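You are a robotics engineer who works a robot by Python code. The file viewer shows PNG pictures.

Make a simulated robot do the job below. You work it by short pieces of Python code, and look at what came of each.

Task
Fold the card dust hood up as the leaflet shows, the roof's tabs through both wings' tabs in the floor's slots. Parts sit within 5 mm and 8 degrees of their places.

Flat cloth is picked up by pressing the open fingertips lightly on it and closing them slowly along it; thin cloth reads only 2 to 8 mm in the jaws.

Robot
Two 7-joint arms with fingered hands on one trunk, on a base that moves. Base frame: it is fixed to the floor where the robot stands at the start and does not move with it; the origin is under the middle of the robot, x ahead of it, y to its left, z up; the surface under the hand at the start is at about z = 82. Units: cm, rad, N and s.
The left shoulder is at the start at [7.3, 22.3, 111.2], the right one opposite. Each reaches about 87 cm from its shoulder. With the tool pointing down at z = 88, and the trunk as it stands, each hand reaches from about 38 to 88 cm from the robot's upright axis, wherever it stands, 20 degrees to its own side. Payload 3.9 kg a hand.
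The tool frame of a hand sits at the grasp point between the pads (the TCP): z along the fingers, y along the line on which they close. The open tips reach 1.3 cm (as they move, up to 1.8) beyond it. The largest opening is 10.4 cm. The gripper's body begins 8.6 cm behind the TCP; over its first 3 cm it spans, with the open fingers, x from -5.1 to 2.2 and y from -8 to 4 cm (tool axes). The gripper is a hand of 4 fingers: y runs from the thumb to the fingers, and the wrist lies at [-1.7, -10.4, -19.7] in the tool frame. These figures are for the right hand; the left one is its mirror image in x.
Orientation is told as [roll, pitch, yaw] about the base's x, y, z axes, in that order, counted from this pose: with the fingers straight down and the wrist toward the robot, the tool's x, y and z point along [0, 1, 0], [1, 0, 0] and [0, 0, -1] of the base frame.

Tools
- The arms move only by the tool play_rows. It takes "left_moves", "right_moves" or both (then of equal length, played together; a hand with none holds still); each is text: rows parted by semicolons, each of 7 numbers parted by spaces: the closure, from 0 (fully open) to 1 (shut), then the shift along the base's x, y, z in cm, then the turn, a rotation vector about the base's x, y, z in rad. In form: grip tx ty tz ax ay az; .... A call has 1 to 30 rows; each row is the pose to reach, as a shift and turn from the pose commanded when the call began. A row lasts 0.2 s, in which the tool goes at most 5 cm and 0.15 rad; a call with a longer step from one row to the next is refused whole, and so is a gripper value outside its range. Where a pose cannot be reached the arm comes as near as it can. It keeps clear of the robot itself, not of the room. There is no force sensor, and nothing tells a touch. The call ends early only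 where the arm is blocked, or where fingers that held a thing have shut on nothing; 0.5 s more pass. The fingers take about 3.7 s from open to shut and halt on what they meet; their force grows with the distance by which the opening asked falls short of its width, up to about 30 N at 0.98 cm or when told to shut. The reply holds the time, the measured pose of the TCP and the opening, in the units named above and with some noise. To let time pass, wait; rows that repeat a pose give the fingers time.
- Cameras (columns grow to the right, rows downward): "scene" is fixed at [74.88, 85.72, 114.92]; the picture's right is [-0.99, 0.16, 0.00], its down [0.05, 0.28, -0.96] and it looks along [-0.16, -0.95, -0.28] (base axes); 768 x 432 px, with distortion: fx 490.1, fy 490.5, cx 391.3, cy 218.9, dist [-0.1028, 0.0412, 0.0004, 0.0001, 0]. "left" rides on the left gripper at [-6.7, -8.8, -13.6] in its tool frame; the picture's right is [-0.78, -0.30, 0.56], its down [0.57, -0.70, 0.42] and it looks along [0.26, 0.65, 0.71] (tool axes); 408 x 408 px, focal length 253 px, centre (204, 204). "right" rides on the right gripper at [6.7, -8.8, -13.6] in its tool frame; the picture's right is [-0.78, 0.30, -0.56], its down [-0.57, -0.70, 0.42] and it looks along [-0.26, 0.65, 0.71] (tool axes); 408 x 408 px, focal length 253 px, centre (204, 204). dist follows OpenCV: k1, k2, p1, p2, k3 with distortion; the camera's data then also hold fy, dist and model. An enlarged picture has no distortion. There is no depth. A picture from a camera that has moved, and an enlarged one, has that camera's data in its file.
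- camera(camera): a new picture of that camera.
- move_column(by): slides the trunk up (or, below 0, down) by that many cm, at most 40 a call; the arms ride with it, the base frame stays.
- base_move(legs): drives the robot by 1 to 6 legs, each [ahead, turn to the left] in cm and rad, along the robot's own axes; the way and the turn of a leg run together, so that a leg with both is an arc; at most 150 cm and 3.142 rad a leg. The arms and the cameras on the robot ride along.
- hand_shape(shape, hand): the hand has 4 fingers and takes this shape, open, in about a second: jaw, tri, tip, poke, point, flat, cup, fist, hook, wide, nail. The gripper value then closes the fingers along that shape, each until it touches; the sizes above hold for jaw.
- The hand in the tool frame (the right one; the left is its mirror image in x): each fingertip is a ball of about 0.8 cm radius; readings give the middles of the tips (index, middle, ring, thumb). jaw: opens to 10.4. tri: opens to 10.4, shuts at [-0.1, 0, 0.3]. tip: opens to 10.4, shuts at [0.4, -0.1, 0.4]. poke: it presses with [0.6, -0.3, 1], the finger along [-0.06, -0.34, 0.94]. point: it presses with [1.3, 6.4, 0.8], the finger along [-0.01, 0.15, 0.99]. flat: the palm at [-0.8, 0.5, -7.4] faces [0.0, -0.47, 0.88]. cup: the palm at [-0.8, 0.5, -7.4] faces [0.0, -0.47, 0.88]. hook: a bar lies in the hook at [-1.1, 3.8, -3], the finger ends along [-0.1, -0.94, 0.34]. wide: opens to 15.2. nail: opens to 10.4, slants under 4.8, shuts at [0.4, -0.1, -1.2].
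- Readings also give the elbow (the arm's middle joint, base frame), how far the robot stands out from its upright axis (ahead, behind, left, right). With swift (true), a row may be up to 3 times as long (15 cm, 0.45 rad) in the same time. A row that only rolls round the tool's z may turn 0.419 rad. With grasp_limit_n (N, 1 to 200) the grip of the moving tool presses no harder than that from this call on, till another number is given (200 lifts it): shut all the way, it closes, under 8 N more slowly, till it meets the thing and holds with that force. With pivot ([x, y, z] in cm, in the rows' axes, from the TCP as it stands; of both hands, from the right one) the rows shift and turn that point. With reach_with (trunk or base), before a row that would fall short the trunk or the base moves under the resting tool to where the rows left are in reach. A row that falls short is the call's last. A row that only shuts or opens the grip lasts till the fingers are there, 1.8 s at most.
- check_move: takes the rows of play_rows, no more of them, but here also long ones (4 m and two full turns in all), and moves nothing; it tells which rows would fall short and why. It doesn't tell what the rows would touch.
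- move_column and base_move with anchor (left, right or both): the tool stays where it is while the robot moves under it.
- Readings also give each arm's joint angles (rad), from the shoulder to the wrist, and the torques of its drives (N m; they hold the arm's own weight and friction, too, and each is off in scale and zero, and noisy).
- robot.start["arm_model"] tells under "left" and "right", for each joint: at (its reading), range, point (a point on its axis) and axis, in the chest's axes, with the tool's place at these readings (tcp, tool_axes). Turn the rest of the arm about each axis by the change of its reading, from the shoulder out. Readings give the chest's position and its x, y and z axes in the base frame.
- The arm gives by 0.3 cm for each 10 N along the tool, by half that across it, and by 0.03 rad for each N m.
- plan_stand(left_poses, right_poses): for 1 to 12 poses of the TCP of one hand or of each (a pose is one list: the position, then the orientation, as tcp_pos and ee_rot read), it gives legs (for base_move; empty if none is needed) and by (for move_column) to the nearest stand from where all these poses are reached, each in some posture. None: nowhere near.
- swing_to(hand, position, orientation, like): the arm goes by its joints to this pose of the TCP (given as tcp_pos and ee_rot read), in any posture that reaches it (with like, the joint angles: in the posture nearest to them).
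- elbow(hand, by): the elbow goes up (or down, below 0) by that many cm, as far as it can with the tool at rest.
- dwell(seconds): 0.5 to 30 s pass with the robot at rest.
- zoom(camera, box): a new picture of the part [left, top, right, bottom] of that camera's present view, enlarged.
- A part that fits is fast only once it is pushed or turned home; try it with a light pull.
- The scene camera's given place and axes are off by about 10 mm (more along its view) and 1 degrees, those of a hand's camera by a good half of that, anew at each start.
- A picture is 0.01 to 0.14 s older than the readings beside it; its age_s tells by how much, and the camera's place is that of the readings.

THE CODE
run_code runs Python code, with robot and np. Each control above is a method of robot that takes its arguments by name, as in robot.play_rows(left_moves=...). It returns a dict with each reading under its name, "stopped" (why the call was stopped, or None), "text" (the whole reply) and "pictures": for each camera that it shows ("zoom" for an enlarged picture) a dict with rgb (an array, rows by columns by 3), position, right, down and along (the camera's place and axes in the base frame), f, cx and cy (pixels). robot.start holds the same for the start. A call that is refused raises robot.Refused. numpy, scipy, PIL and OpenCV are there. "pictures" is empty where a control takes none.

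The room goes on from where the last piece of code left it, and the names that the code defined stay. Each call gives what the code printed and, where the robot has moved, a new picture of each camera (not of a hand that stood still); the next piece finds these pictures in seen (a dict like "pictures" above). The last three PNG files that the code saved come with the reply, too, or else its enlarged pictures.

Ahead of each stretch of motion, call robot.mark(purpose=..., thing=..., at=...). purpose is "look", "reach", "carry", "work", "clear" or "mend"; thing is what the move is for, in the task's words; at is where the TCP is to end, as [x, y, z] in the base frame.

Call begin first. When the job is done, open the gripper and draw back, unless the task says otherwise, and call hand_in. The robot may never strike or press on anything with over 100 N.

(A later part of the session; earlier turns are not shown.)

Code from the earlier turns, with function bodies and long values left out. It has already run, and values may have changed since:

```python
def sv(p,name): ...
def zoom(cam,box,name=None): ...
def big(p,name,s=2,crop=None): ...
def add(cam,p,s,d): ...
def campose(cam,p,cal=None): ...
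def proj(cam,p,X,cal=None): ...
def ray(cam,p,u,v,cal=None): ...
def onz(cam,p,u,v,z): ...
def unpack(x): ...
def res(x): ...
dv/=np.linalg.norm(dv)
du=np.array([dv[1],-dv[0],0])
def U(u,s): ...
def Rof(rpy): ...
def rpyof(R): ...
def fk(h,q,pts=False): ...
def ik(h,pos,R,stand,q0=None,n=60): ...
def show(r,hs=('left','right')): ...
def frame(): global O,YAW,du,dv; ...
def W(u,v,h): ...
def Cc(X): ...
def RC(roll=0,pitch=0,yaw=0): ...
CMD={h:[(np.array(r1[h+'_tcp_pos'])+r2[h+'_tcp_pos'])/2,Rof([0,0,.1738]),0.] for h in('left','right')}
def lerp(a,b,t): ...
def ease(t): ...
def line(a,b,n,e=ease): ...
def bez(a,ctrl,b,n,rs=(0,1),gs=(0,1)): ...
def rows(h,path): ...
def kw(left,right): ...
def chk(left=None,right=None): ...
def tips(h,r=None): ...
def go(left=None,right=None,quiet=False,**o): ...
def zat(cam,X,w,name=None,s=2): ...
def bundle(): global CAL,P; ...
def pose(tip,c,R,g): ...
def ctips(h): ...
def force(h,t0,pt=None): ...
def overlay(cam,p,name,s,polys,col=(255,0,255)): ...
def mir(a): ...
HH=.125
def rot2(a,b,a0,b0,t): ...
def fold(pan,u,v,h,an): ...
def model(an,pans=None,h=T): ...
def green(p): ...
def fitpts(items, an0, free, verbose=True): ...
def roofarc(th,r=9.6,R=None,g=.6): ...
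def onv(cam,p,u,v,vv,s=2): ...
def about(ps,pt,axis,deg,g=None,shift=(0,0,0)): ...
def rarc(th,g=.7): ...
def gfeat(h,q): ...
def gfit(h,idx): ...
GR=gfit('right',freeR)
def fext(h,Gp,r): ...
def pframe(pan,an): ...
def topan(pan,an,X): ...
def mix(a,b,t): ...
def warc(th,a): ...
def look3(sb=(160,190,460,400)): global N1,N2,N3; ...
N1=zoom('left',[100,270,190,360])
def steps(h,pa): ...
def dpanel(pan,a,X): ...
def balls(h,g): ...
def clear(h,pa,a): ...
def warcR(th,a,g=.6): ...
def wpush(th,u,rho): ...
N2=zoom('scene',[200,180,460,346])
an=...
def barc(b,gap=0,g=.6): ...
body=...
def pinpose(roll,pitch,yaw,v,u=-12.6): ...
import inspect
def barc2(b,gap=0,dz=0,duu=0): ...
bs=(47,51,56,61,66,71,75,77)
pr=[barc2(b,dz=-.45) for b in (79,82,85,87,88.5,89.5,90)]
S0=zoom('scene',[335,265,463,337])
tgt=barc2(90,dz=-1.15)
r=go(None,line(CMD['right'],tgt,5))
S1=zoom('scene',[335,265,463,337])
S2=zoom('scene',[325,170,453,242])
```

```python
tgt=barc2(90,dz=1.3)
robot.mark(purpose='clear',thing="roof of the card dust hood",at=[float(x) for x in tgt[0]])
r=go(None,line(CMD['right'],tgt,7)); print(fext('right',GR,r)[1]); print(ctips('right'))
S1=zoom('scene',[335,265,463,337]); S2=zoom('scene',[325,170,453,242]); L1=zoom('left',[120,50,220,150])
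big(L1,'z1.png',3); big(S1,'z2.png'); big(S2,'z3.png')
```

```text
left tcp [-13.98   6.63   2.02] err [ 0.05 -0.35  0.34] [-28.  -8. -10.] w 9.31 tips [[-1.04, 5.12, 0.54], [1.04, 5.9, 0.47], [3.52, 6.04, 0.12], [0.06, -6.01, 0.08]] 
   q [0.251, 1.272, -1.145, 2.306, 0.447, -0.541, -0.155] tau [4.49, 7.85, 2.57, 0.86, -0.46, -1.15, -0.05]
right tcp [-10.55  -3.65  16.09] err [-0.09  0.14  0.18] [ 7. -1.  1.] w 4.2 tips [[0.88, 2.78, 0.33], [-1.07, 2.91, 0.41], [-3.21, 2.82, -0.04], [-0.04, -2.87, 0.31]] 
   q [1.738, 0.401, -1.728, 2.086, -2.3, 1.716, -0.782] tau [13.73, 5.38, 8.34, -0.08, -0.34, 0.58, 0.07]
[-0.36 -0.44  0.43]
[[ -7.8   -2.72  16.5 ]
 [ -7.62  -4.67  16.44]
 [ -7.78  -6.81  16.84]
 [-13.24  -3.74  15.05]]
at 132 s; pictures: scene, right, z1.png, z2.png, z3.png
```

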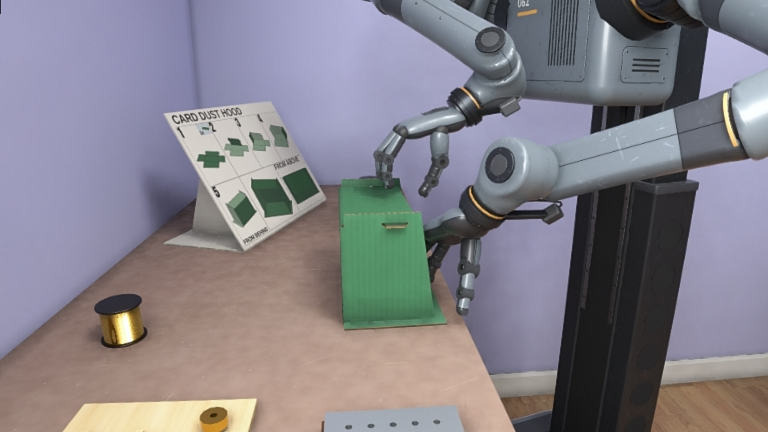

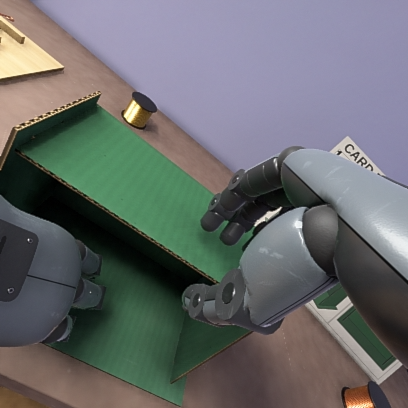

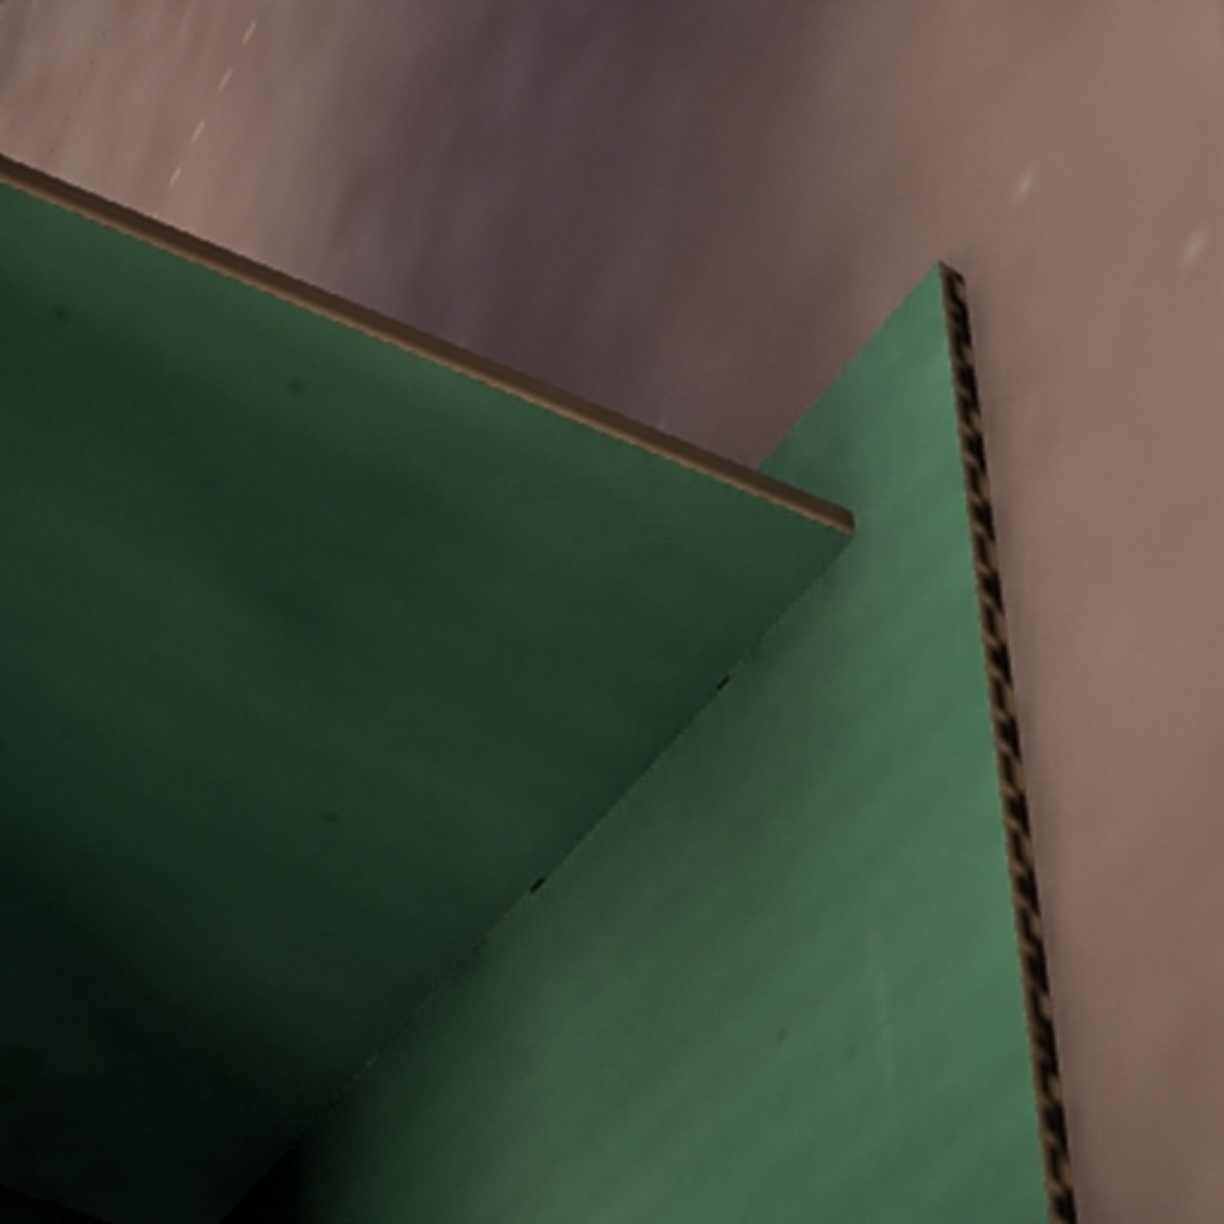

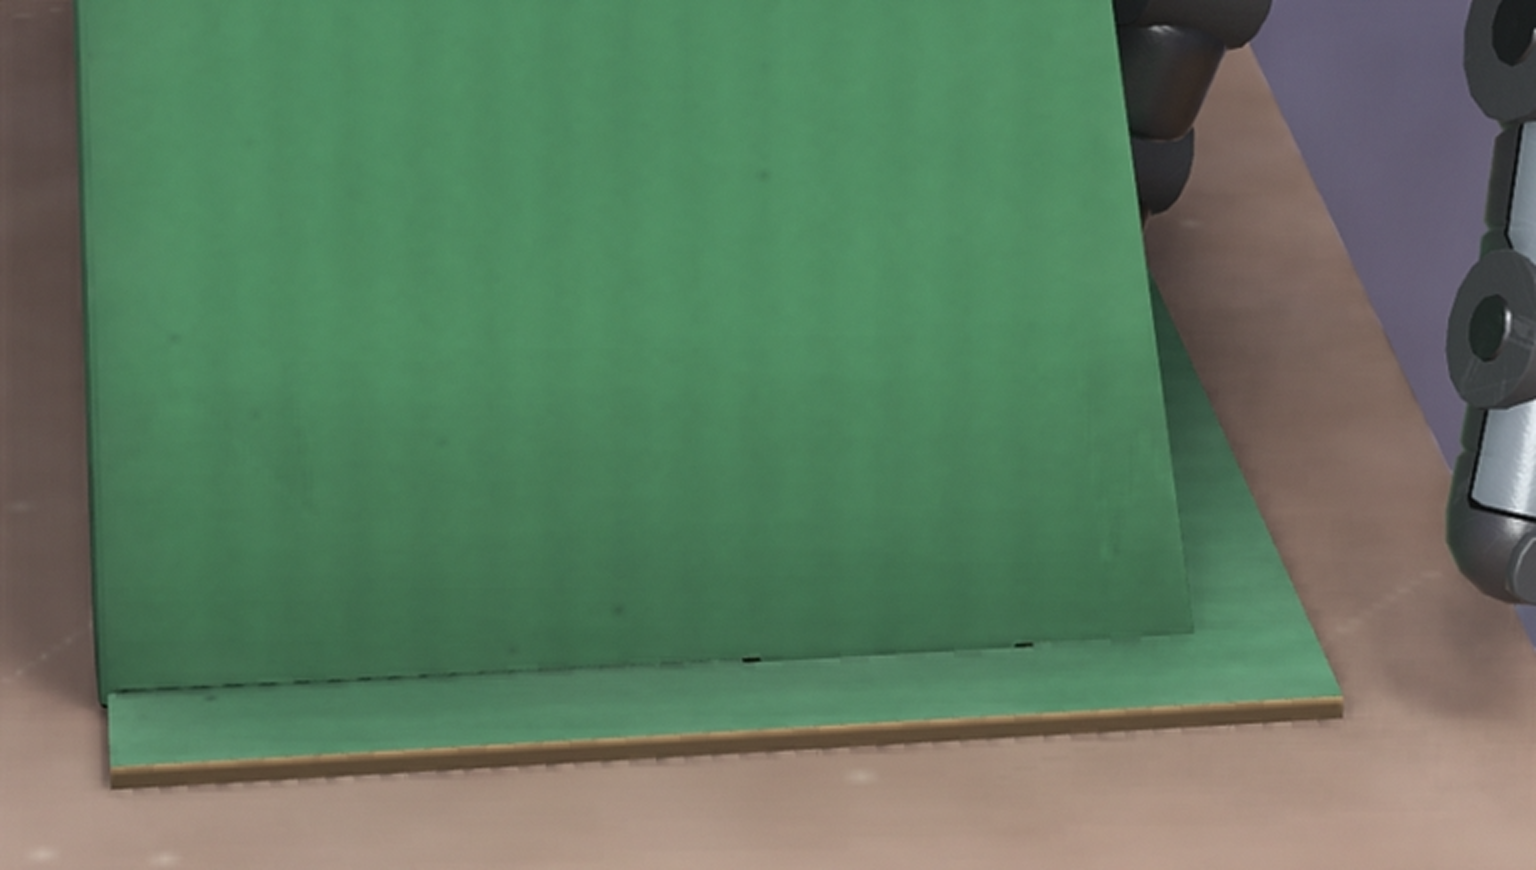

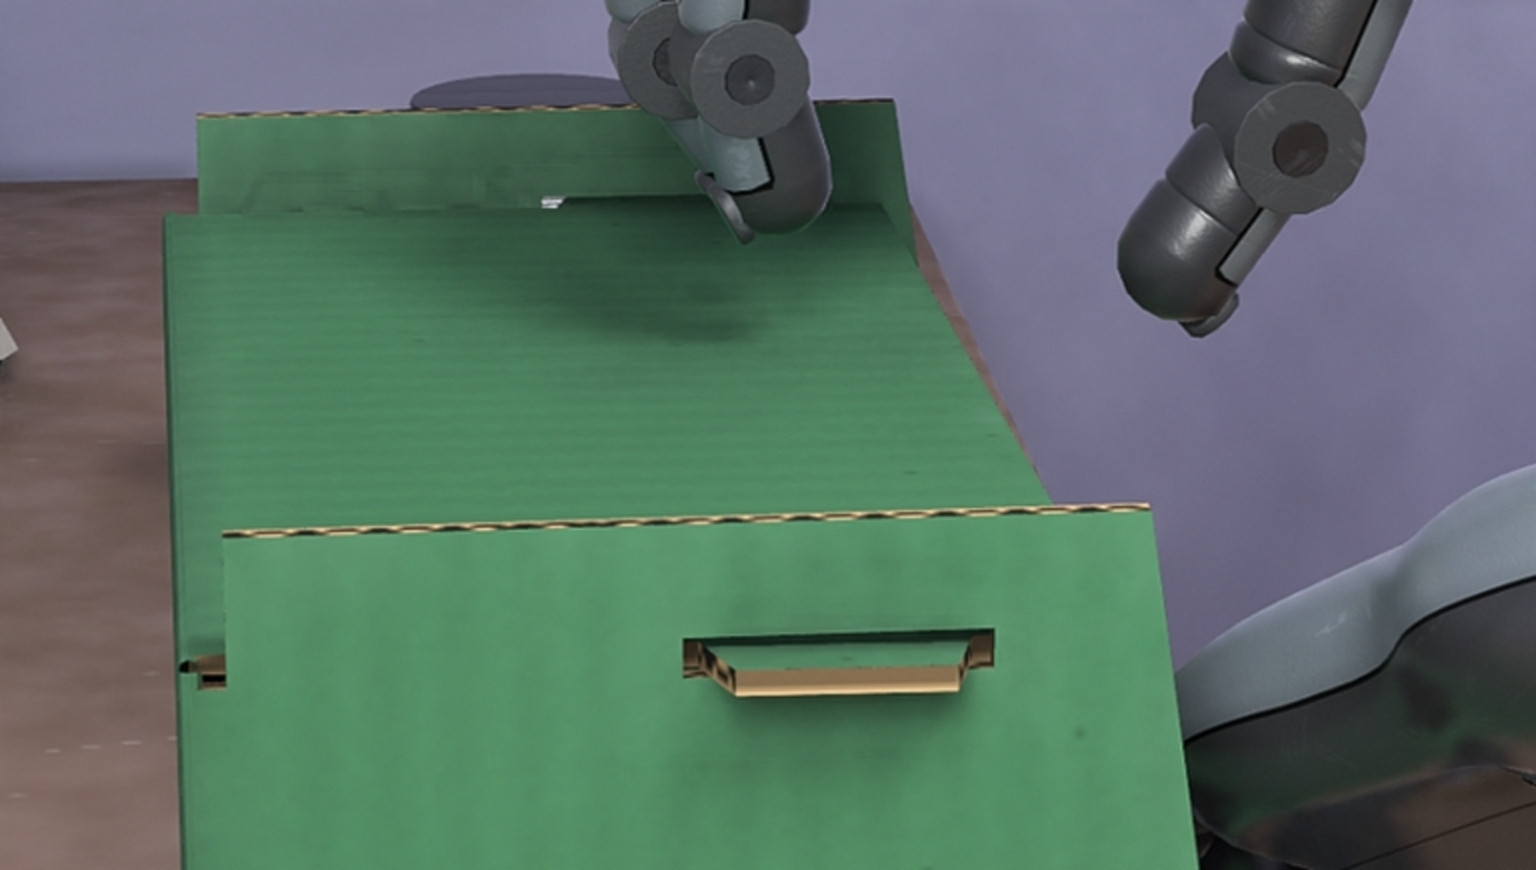

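```python
it=[('scene',S1,2,'floor',(0,12.85,.25),(111,767)),('scene',S1,2,'floor',(-14,12.85,.25),(1342,696)),
    ('scene',S1,2,'wL',(0.2,23.63,0),(1194,633)),('scene',S2,2,'wL',(15.52,21.45,0),(1152,511)),('scene',S2,2,'wL',(15.52,11.42,0),(223,539)),
    ('scene',S2,2,'wR',(15.52,-21.45,.25),(894,103)),('scene',S2,2,'wR',(15.52,-11.42,.25),(197,119)),
    ('left',L1,3,'floor',(-14,-12.85,.25),(940,261)),('left',L1,3,'wR',(0.2,-23.63,.25),(854,536))]
a90=fitpts(it,dict(an,back=90),['u','v','yaw','back','wL','wR'])
th=tips('right')[3]; print(Cc(th), (proj('scene',S2,th)+.5)*2)
e=fold('roof',24.2,Cc(th)[1]+.5,HH,a90); print(Cc(e),(proj('scene',S2,e)+.5)*2, (proj('scene',S2,th+du)+.5)*2)
```

```text
{'u': -0.089, 'v': -0.327, 'yaw': 0.98, 'roof': 90.1, 'h': 0, 'back': 90.279, 'floor': 0, 'wL': 89.994, 'wR': 90.316} res [-0.43  1.82 -0.05  0.96 -1.04  0.34  1.09 -0.47  0.34 -0.92 -1.1  -0.04 -2.55 -0.96  0.95 -1.6   2.68 -0.13]
[-13.24  -3.74  15.05] [1170.58  254.64]
[-10.27  -3.74  14.09] [947.09 331.02] [1095.71  256.53]
at 132 s; pictures: none, as the robot has not moved
```

```python
c0=CMD['right']
t1=[c0[0]+1.9*du+np.array([0,0,-.8]),c0[1],c0[2]]; t2=[c0[0]+2.47*du+np.array([0,0,-.8]),c0[1],c0[2]]
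robot.mark(purpose='work',thing="wings' tabs in the floor's slots (light pull to check them)",at=[float(x) for x in t2[0]])
r=go(None,line(c0,t1,3)+line(t1,t2,3)); print(fext('right',GR,r)[1]); print(ctips('right'))
S1=zoom('scene',[335,265,463,337]); S2=zoom('scene',[325,170,453,242]); L1=zoom('left',[120,50,220,150])
big(L1,'z1.png',3); big(S1,'z2.png'); big(S2,'z3.png')
```

```text
left tcp [-13.99   6.67   2.01] err [ 0.05 -0.31  0.33] [-25.  -8. -10.] w 9.37 tips [[-1.12, 5.06, 0.54], [1.04, 5.9, 0.47], [3.52, 6.04, 0.12], [0.06, -6.01, 0.08]] 
   q [0.251, 1.272, -1.143, 2.304, 0.447, -0.541, -0.155] tau [4.25, 6.86, 2.44, 1.33, -0.47, -1.16, -0.04]
right tcp [-8.05 -3.84 15.36] err [-0.06 -0.04  0.25] [ 4.  2. -0.] w 4.27 tips [[0.88, 2.78, 0.33], [-1.07, 2.91, 0.41], [-3.21, 2.82, -0.04], [0.0, -3.05, 0.33]] 
   q [1.735, 0.443, -1.763, 2.054, -2.33, 1.646, -0.819] tau [14.16, 6.5, 7.99, -0.44, -0.62, 0.71, 0.12]
[ 1.7  -0.39 -0.47]
[[ -5.3   -2.91  15.76]
 [ -5.12  -4.85  15.71]
 [ -5.28  -7.    16.11]
 [-10.92  -3.89  14.26]]
at 135 s; pictures: scene, right, z1.png, z2.png, z3.png
```

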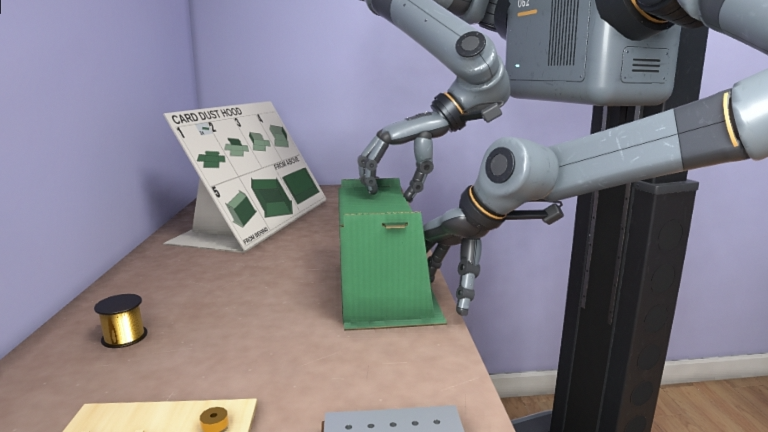

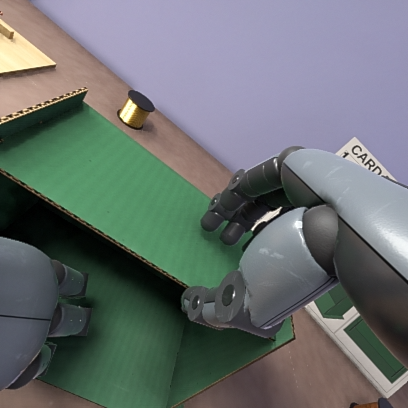

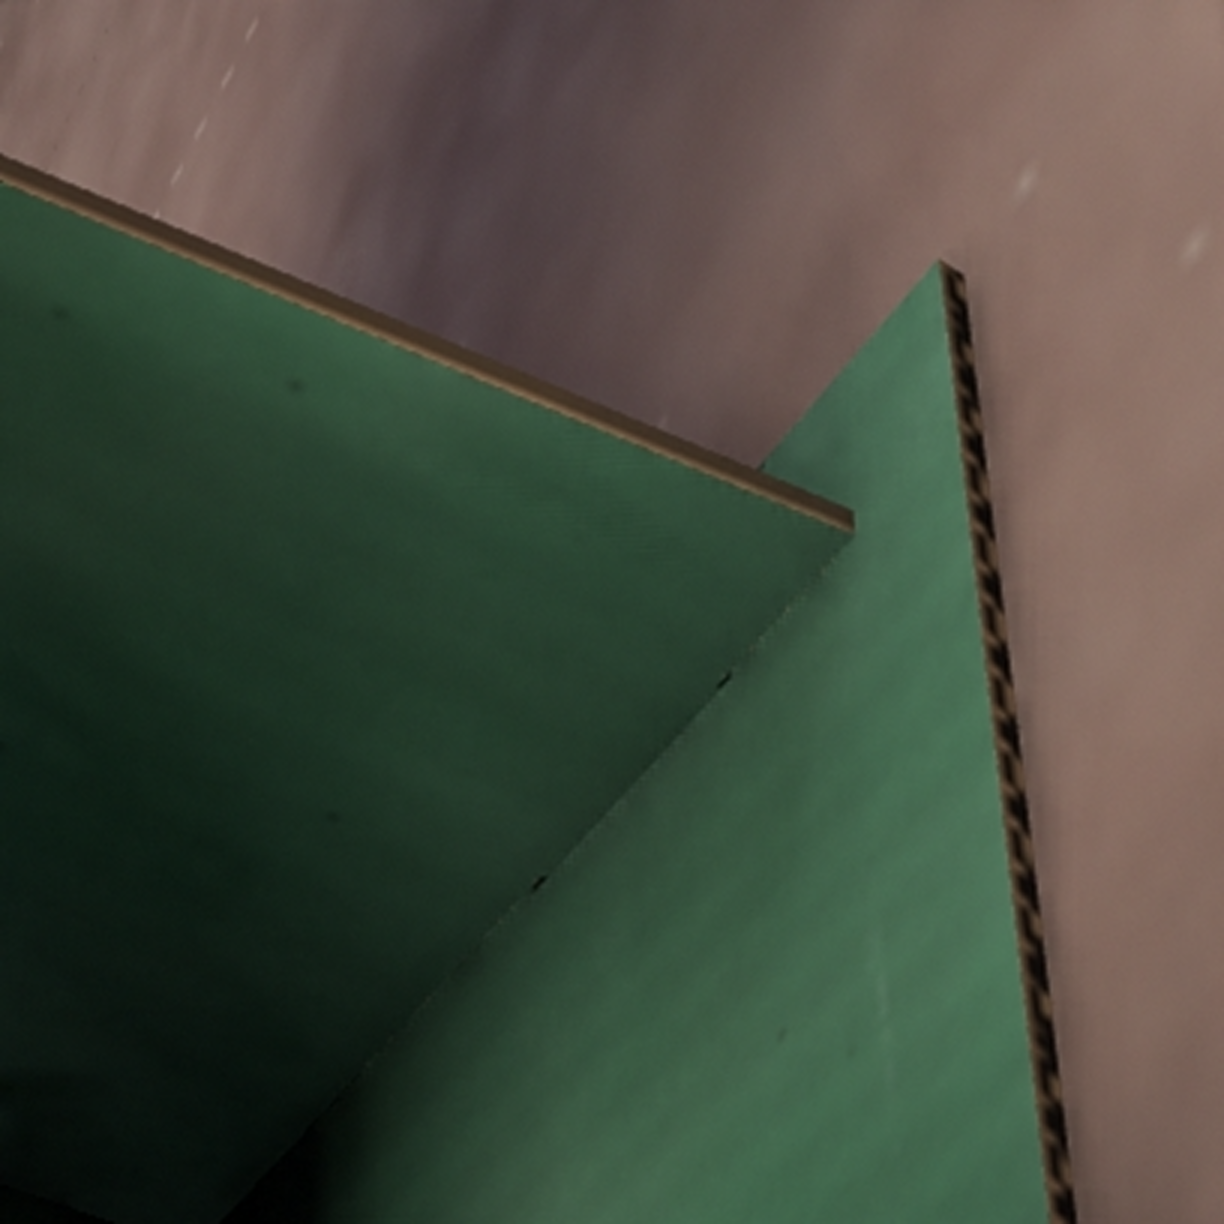

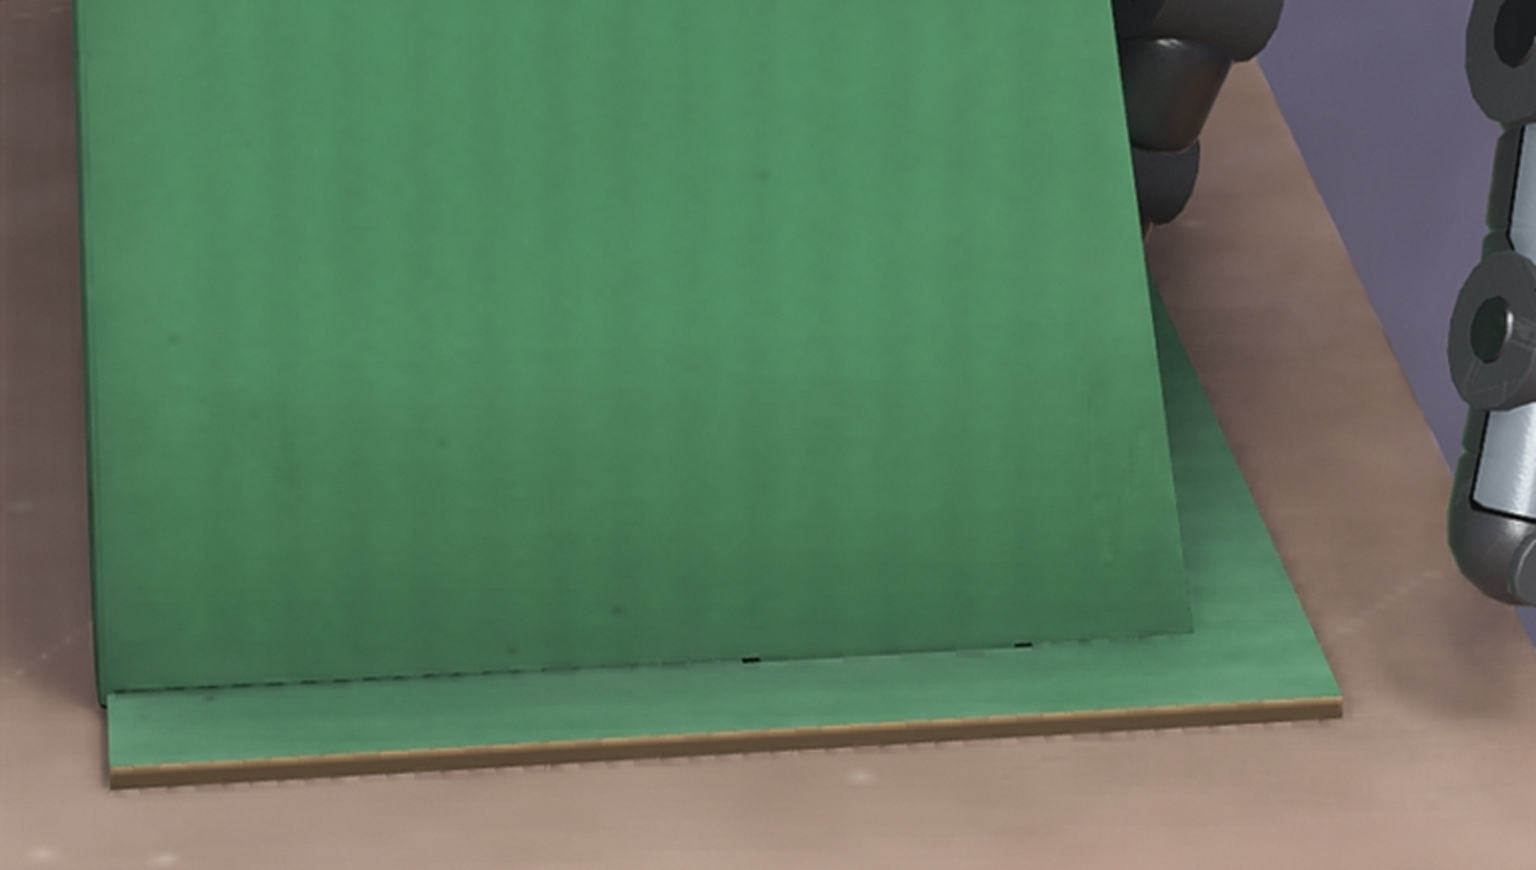

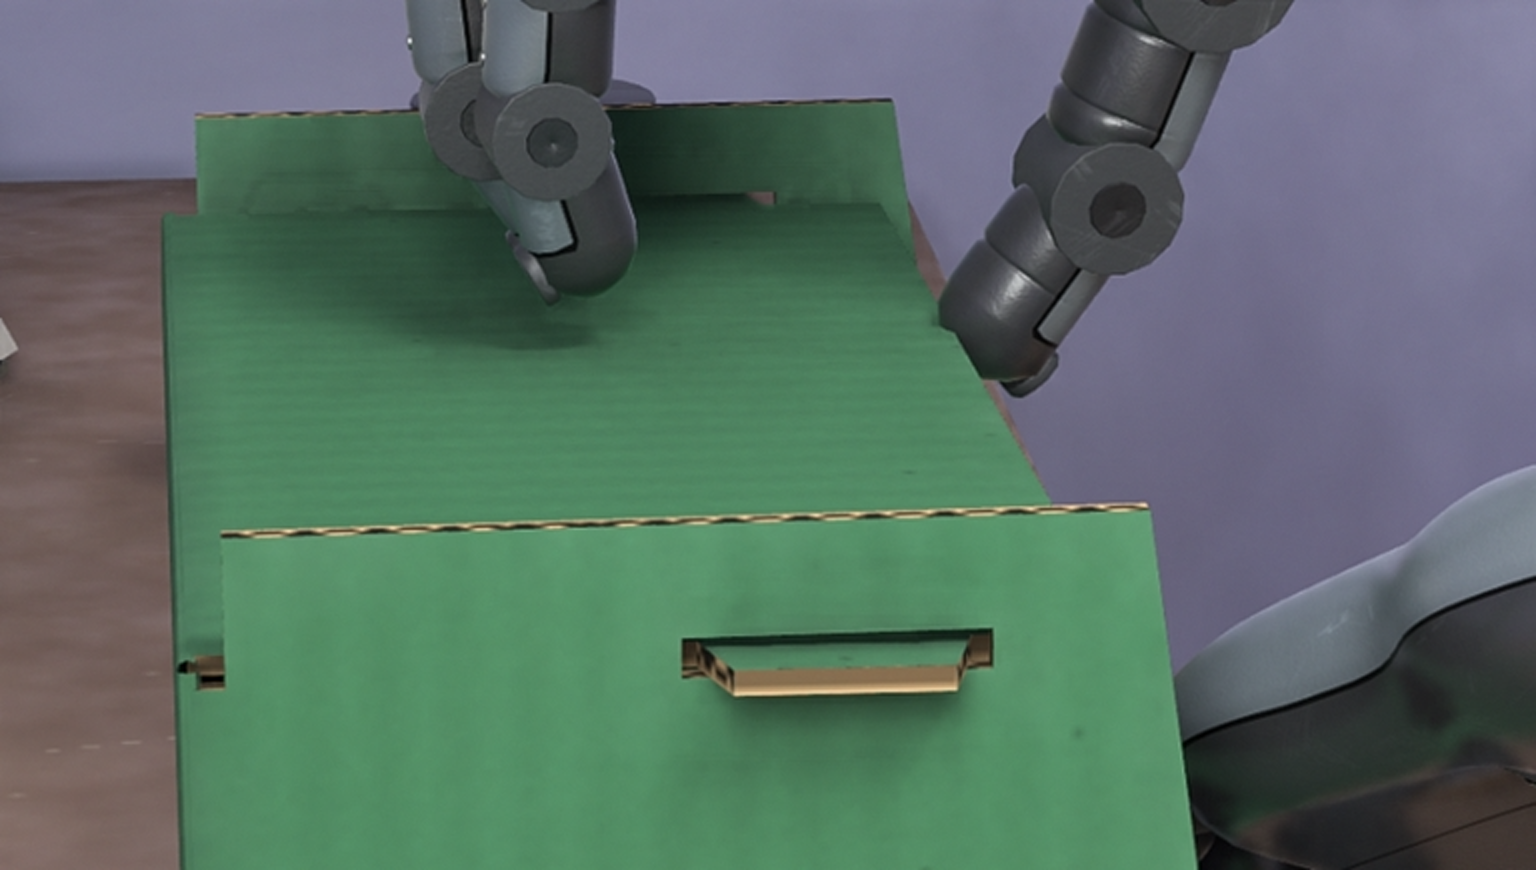

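```python
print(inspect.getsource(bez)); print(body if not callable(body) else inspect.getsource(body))
cl=CMD['left']; cr=CMD['right']; Z=np.array([0,0,1.])
endL=[cl[0]-8*du+13*dv+9*Z,RC(12,0,-55),0.]
pl=bez(cl,[cl[0]+4.5*Z,cl[0]-9*du+3*Z+1*dv],endL,16)
endR=[cr[0]-3*du-17*dv+13*Z,RC(0,-15,5),0.]
pr=bez(cr,[cr[0]-1.5*du+3*Z,cr[0]-1.5*du+12*Z-3*dv],endR,16)
print(steps('left',pl),steps('right',pr))
print(clear('left',pl,a90)); print(clear('right',pr,a90))
try:
    print([round(min(dpanel(k,a90,p+R@np.array(b))-rr for b,rr in body for k in ('roof','wL','wR','back')),1) for p,R,g in pl])
except Exception as e: print(e)
for p in pl[:6]: print(Cc(p[0]))
print(chk(pl,pr))
```

```text
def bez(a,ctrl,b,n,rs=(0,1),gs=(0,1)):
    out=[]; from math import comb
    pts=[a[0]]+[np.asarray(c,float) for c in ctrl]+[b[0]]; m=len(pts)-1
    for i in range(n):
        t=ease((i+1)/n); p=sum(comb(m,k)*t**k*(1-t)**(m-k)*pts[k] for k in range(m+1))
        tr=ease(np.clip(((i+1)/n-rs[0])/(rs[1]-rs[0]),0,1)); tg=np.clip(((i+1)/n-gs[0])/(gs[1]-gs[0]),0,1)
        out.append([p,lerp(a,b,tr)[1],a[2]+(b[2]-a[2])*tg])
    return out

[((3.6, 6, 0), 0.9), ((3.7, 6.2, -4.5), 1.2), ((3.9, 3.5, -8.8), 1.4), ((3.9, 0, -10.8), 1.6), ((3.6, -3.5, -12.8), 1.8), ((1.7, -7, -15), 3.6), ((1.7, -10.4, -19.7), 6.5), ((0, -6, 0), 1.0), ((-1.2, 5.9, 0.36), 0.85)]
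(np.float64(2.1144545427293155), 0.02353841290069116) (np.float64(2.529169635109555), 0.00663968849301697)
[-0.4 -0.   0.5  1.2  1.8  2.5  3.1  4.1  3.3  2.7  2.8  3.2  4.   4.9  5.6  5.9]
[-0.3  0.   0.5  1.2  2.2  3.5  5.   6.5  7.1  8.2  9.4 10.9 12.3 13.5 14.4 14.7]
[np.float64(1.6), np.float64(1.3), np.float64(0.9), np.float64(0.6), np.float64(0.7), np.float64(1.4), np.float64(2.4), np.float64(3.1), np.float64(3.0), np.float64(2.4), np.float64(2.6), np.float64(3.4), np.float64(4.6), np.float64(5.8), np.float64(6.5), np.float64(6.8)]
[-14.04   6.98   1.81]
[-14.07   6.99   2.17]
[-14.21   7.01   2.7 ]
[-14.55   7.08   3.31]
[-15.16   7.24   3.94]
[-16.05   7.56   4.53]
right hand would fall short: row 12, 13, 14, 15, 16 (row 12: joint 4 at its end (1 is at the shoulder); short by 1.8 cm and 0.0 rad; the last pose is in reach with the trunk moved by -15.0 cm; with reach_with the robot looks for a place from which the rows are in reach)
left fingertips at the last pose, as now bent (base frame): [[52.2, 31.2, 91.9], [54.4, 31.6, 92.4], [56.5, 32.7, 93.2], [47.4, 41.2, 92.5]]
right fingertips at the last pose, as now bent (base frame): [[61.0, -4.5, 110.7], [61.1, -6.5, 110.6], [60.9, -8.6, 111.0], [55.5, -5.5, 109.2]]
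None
at 137 s; pictures: scene
```

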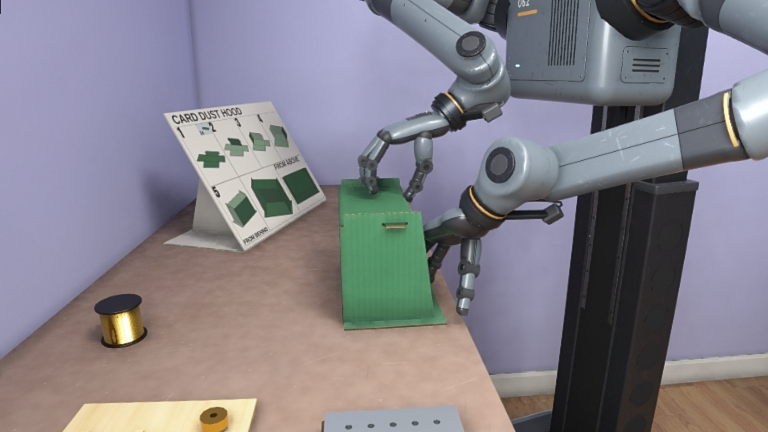

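```python
endL=[cl[0]-10*du+17*dv+9*Z,RC(12,0,-55),0.]
pl=[cl,cl]+bez(cl,[cl[0]+3.0*Z-.3*du,cl[0]-5*du+1.5*Z,cl[0]-10*du+3*Z+2*dv],endL,16)
endR=[cr[0]+0*du-3*dv+14*Z,RC(0,-15,5),0.]
pr=bez(cr,[cr[0]-2*du+3*Z,cr[0]-.5*du+9*Z],endR,18)
print(steps('left',pl),steps('right',pr))
print(clear('left',pl,a90)); print(clear('right',pr,a90))
print([float(round(min(dpanel(k,a90,p+R@np.array(b))-rr for b,rr in body for k in ('roof','wL','wR','back')),1)) for p,R,g in pl])
for p in pl[:9]: print(Cc(p[0]))
chk(pl,pr)
```

```text
(np.float64(2.995744269212153), 0.02353841290069116) (np.float64(1.3535341962916156), 0.005909928258733245)
[-0.6 -0.6 -0.4 -0.1  0.3  0.8  1.2  1.6  2.2  3.   4.   3.6  3.9  4.9  6.6  8.5  9.8 10.3]
[-0.3 -0.   0.4  0.9  1.6  2.3  3.2  4.3  5.4  6.6  7.8  8.9  9.9 10.6 11.1 11.5 11.7 11.8]
[1.6, 1.6, 1.6, 1.4, 1.1, 1.0, 1.2, 1.9, 3.0, 4.2, 3.7, 3.2, 3.8, 5.3, 7.4, 9.3, 10.6, 11.1]
[-14.03   6.98   1.68]
[-14.03   6.98   1.68]
[-14.05   6.98   1.79]
[-14.12   6.98   2.1 ]
[-14.31   6.99   2.52]
[-14.72   7.01   2.95]
[-15.42   7.09   3.33]
[-16.43   7.3    3.64]
[-17.69   7.74   3.93]
every row is in reach
left fingertips at the last pose, as now bent (base frame): [[50.4, 35.3, 91.9], [52.7, 35.7, 92.4], [54.8, 36.8, 93.2], [45.7, 45.4, 92.5]]
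right fingertips at the last pose, as now bent (base frame): [[65.0, 9.2, 111.7], [65.1, 7.2, 111.6], [65.0, 5.1, 112.0], [59.4, 8.2, 110.2]]
at 139 s; pictures: scene
```

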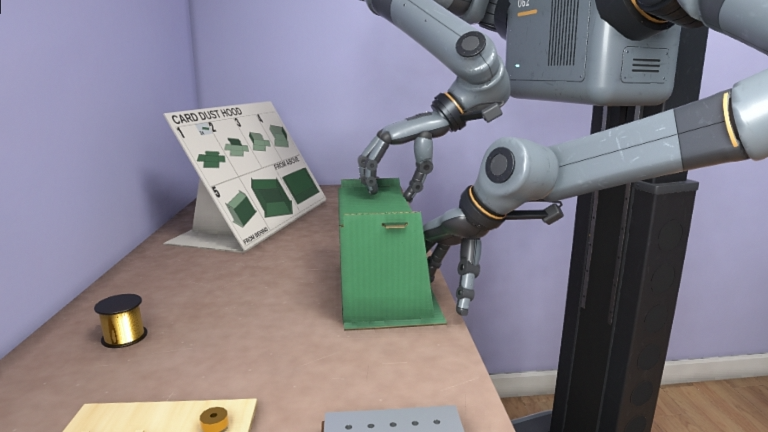

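```python
robot.mark(purpose='clear',thing='card dust hood',at=[float(x) for x in endR[0]])
r=go(pl,pr)
look3([300,165,480,345])
```

```text
left tcp [-23.9   24.08  10.72] err [0.14 0.09 0.04] [-3. -3. -3.] w 9.53 tips [[-1.21, 5.56, 0.35], [1.04, 5.9, 0.47], [3.52, 6.04, 0.12], [0.06, -6.01, 0.08]] 
   q [-1.121, 1.571, 0.332, 2.082, -0.853, 0.499, 1.349] tau [2.18, 4.16, 5.84, 2.33, 0.84, 0.03, 0.26]
right tcp [-8.13 -6.69 29.29] err [-0.14  0.11  0.18] [ 2. -0. -3.] w 9.83 tips [[1.2, 5.39, 0.42], [-1.16, 5.98, 0.38], [-3.45, 5.95, -0.03], [0.03, -6.06, 0.13]] 
   q [1.951, 0.806, -1.55, 2.295, -2.072, 1.63, -1.052] tau [12.98, 6.11, 8.24, -1.65, -0.45, 0.36, 0.08]
at 145 s; pictures: scene, right, left, z1.png, z2.png, z3.png
```

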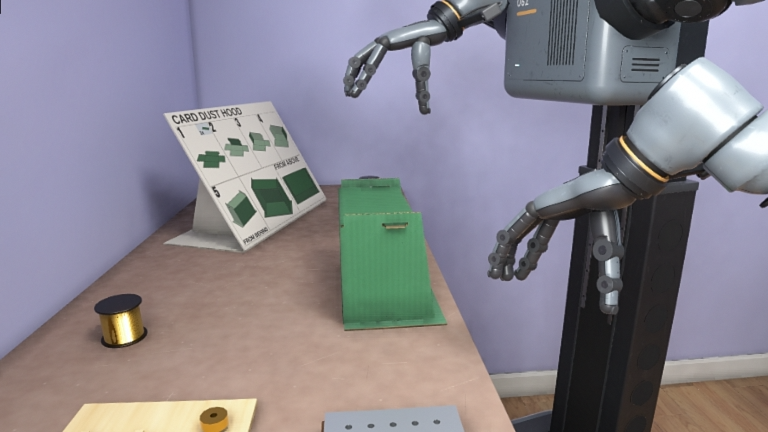

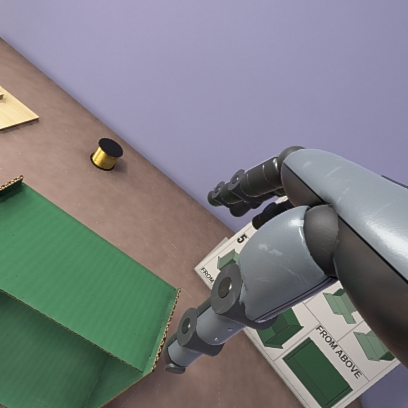

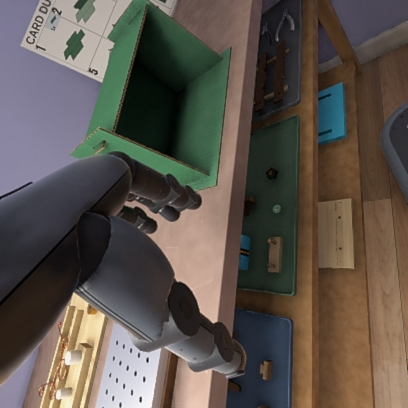

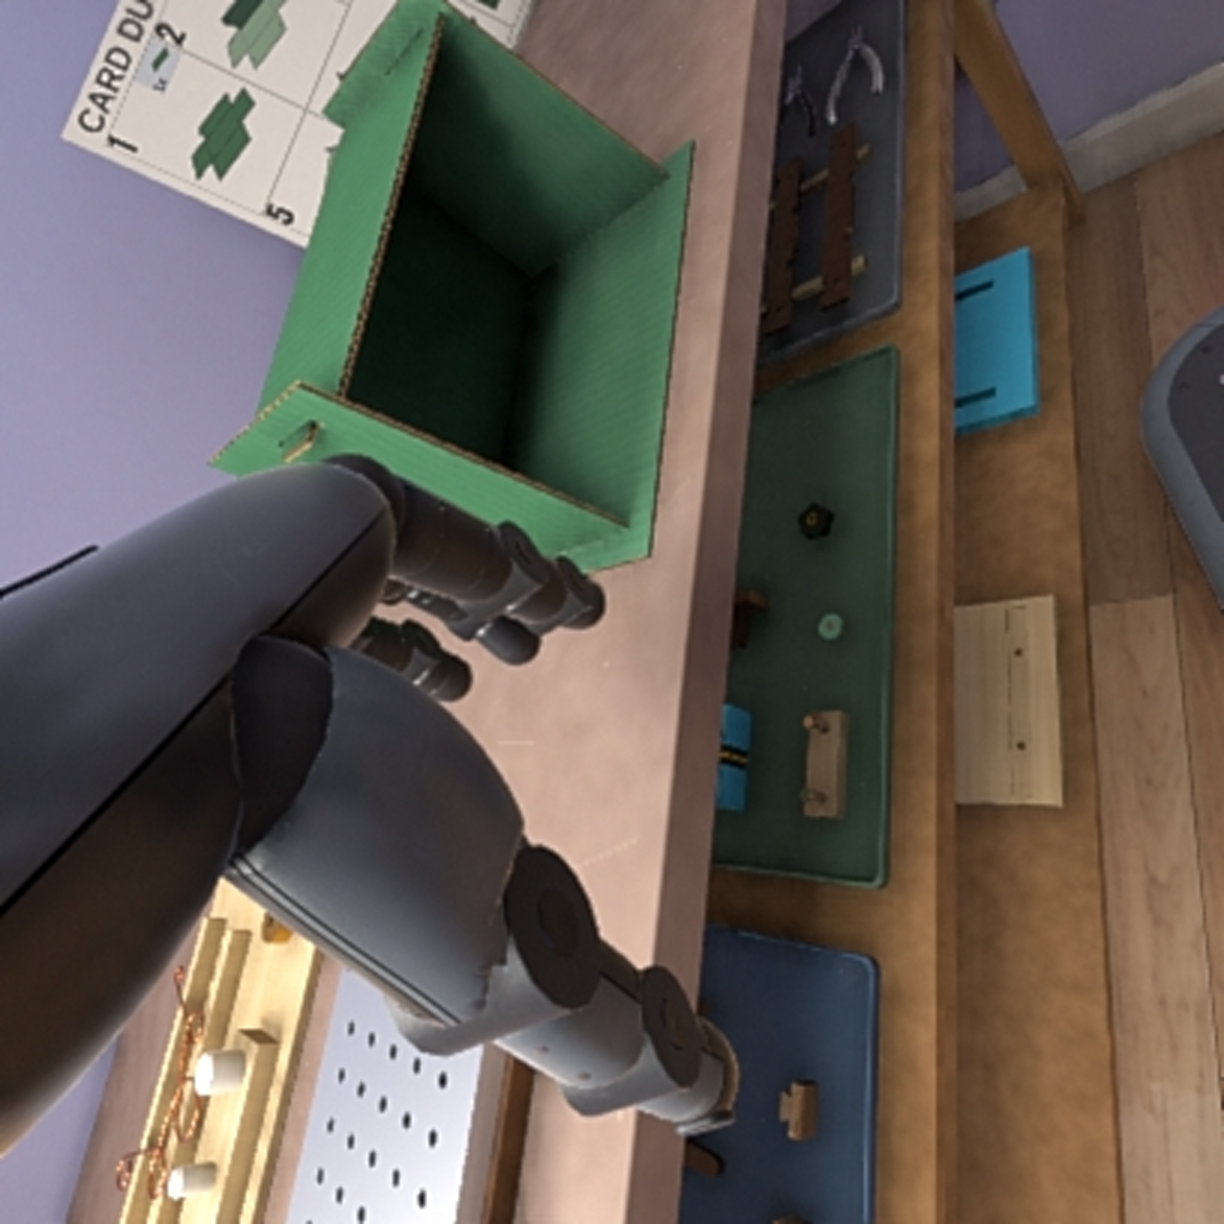

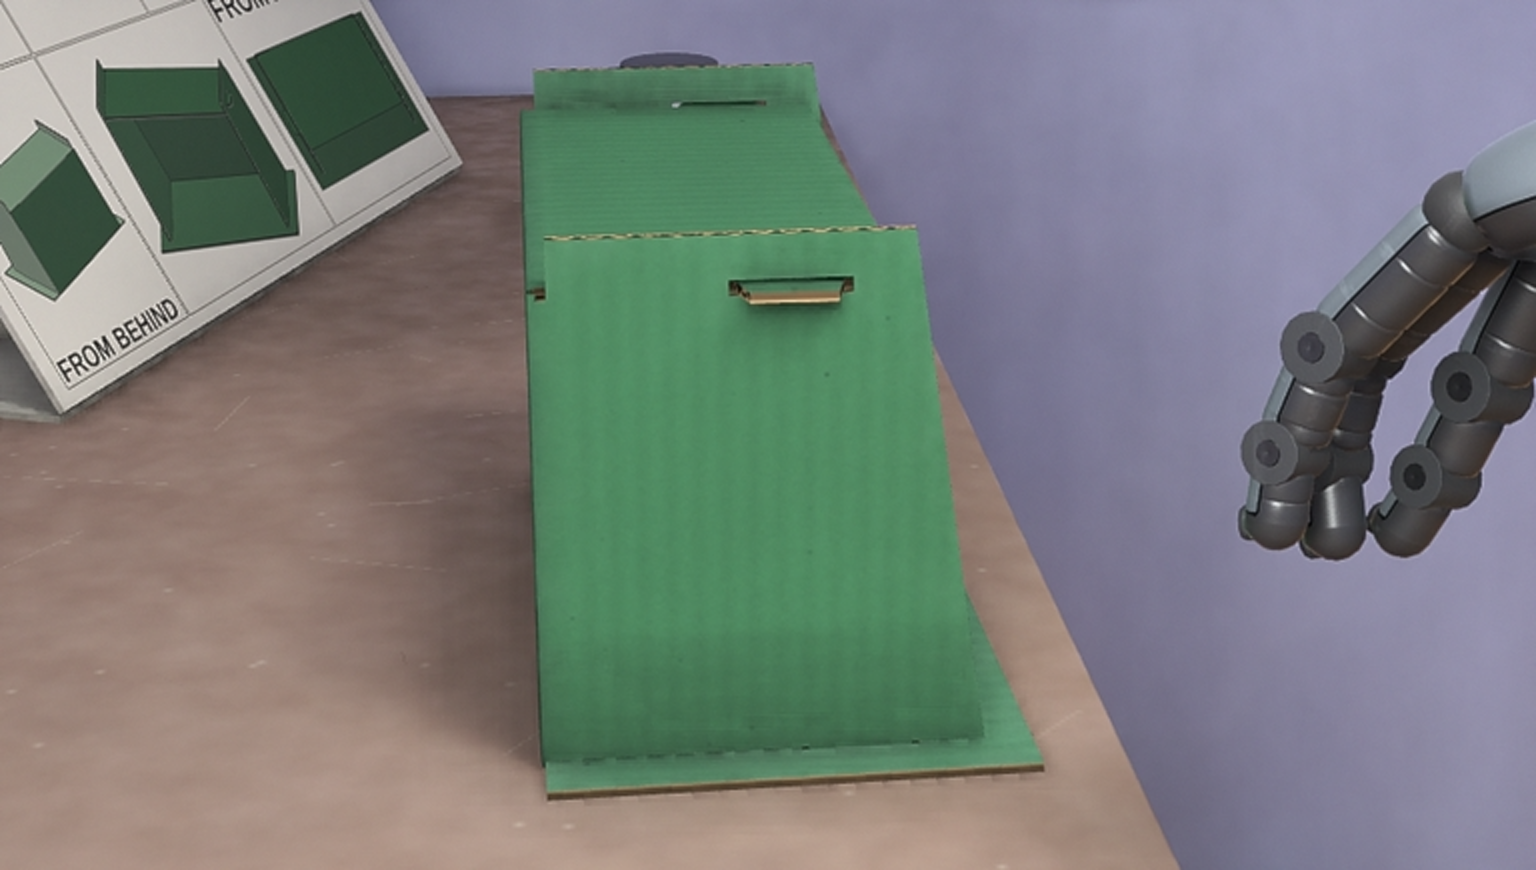

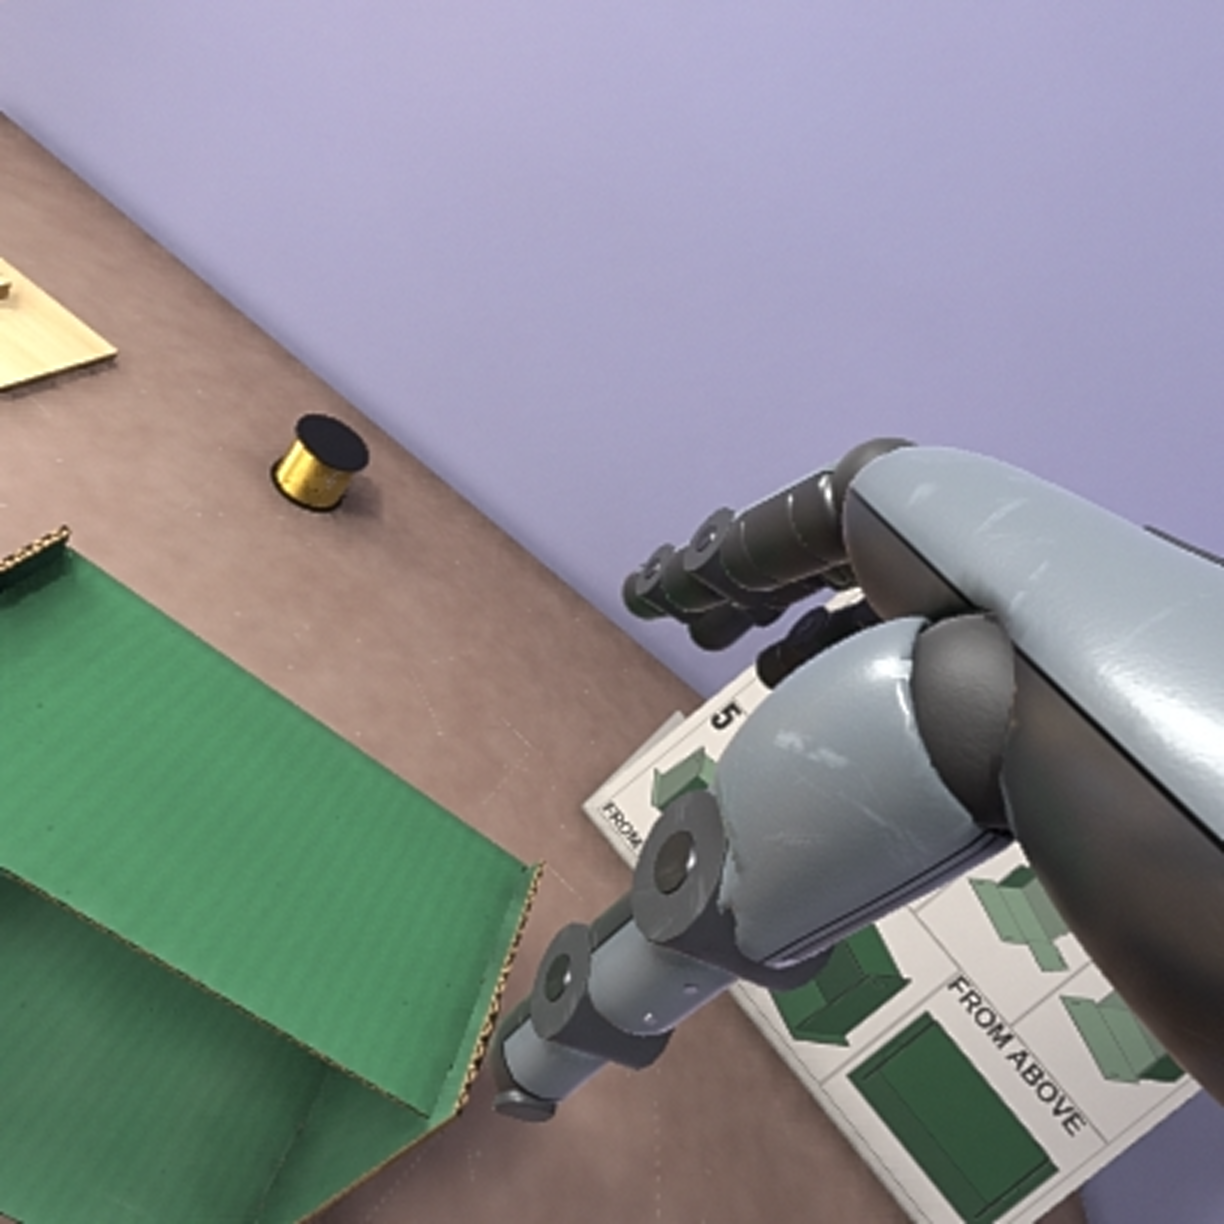

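```python
it=[('scene',N2,2,'floor',(0,12.85,.25),(547,793)),('scene',N2,2,'floor',(-14,12.85,.25),(1043,764)),
    ('scene',N2,2,'wL',(0.2,23.63,0),(984,739)),('scene',N2,2,'wL',(15.52,21.45,0),(917,229)),('scene',N2,2,'wL',(15.52,11.42,0),(544,241)),
    ('scene',N2,2,'wR',(15.52,-21.45,.25),(813,65)),('scene',N2,2,'wR',(15.52,-11.42,.25),(533,71)),
    ('left',N1,3,'floor',(-14,-12.85,.25),(692,141)),('left',N1,3,'floor',(-14,12.85,.25),(648,557)),('left',N1,3,'wR',(0.2,-23.63,.25),(666,177)),
    ('left',N1,3,'wL',(0.2,23.63,0),(626,527)),('left',N1,3,'roof',(24.2,10.84,HH),(342,393)),('left',N1,3,'roof',(24.2,-10.84,HH),(440,16))]
af=fitpts(it,a90,['u','v','yaw','back','wL','wR','roof'])
A=zoom('left',[95,0,245,110]); B=zoom('scene',[330,170,458,242]); C=zoom('scene',[160,95,335,255])
big(A,'z1.png',3); big(B,'z2.png'); big(C,'z3.png')
```

```text
{'u': -0.085, 'v': -0.233, 'yaw': 1.01, 'roof': 90.233, 'h': 0, 'back': 90.295, 'floor': 0, 'wL': 89.711, 'wR': 89.863} res [-0.4  -0.53  0.1  -0.78 -0.48 -0.69  0.86 -0.18  0.48 -1.01 -0.31 -0.46 -0.57 -0.42 -0.32 -0.61 -0.06 -0.45  1.14  0.47  1.15  1.1  -1.4   3.18  0.32 -0.68]
at 148 s; pictures: z1.png, z2.png, z3.png
```

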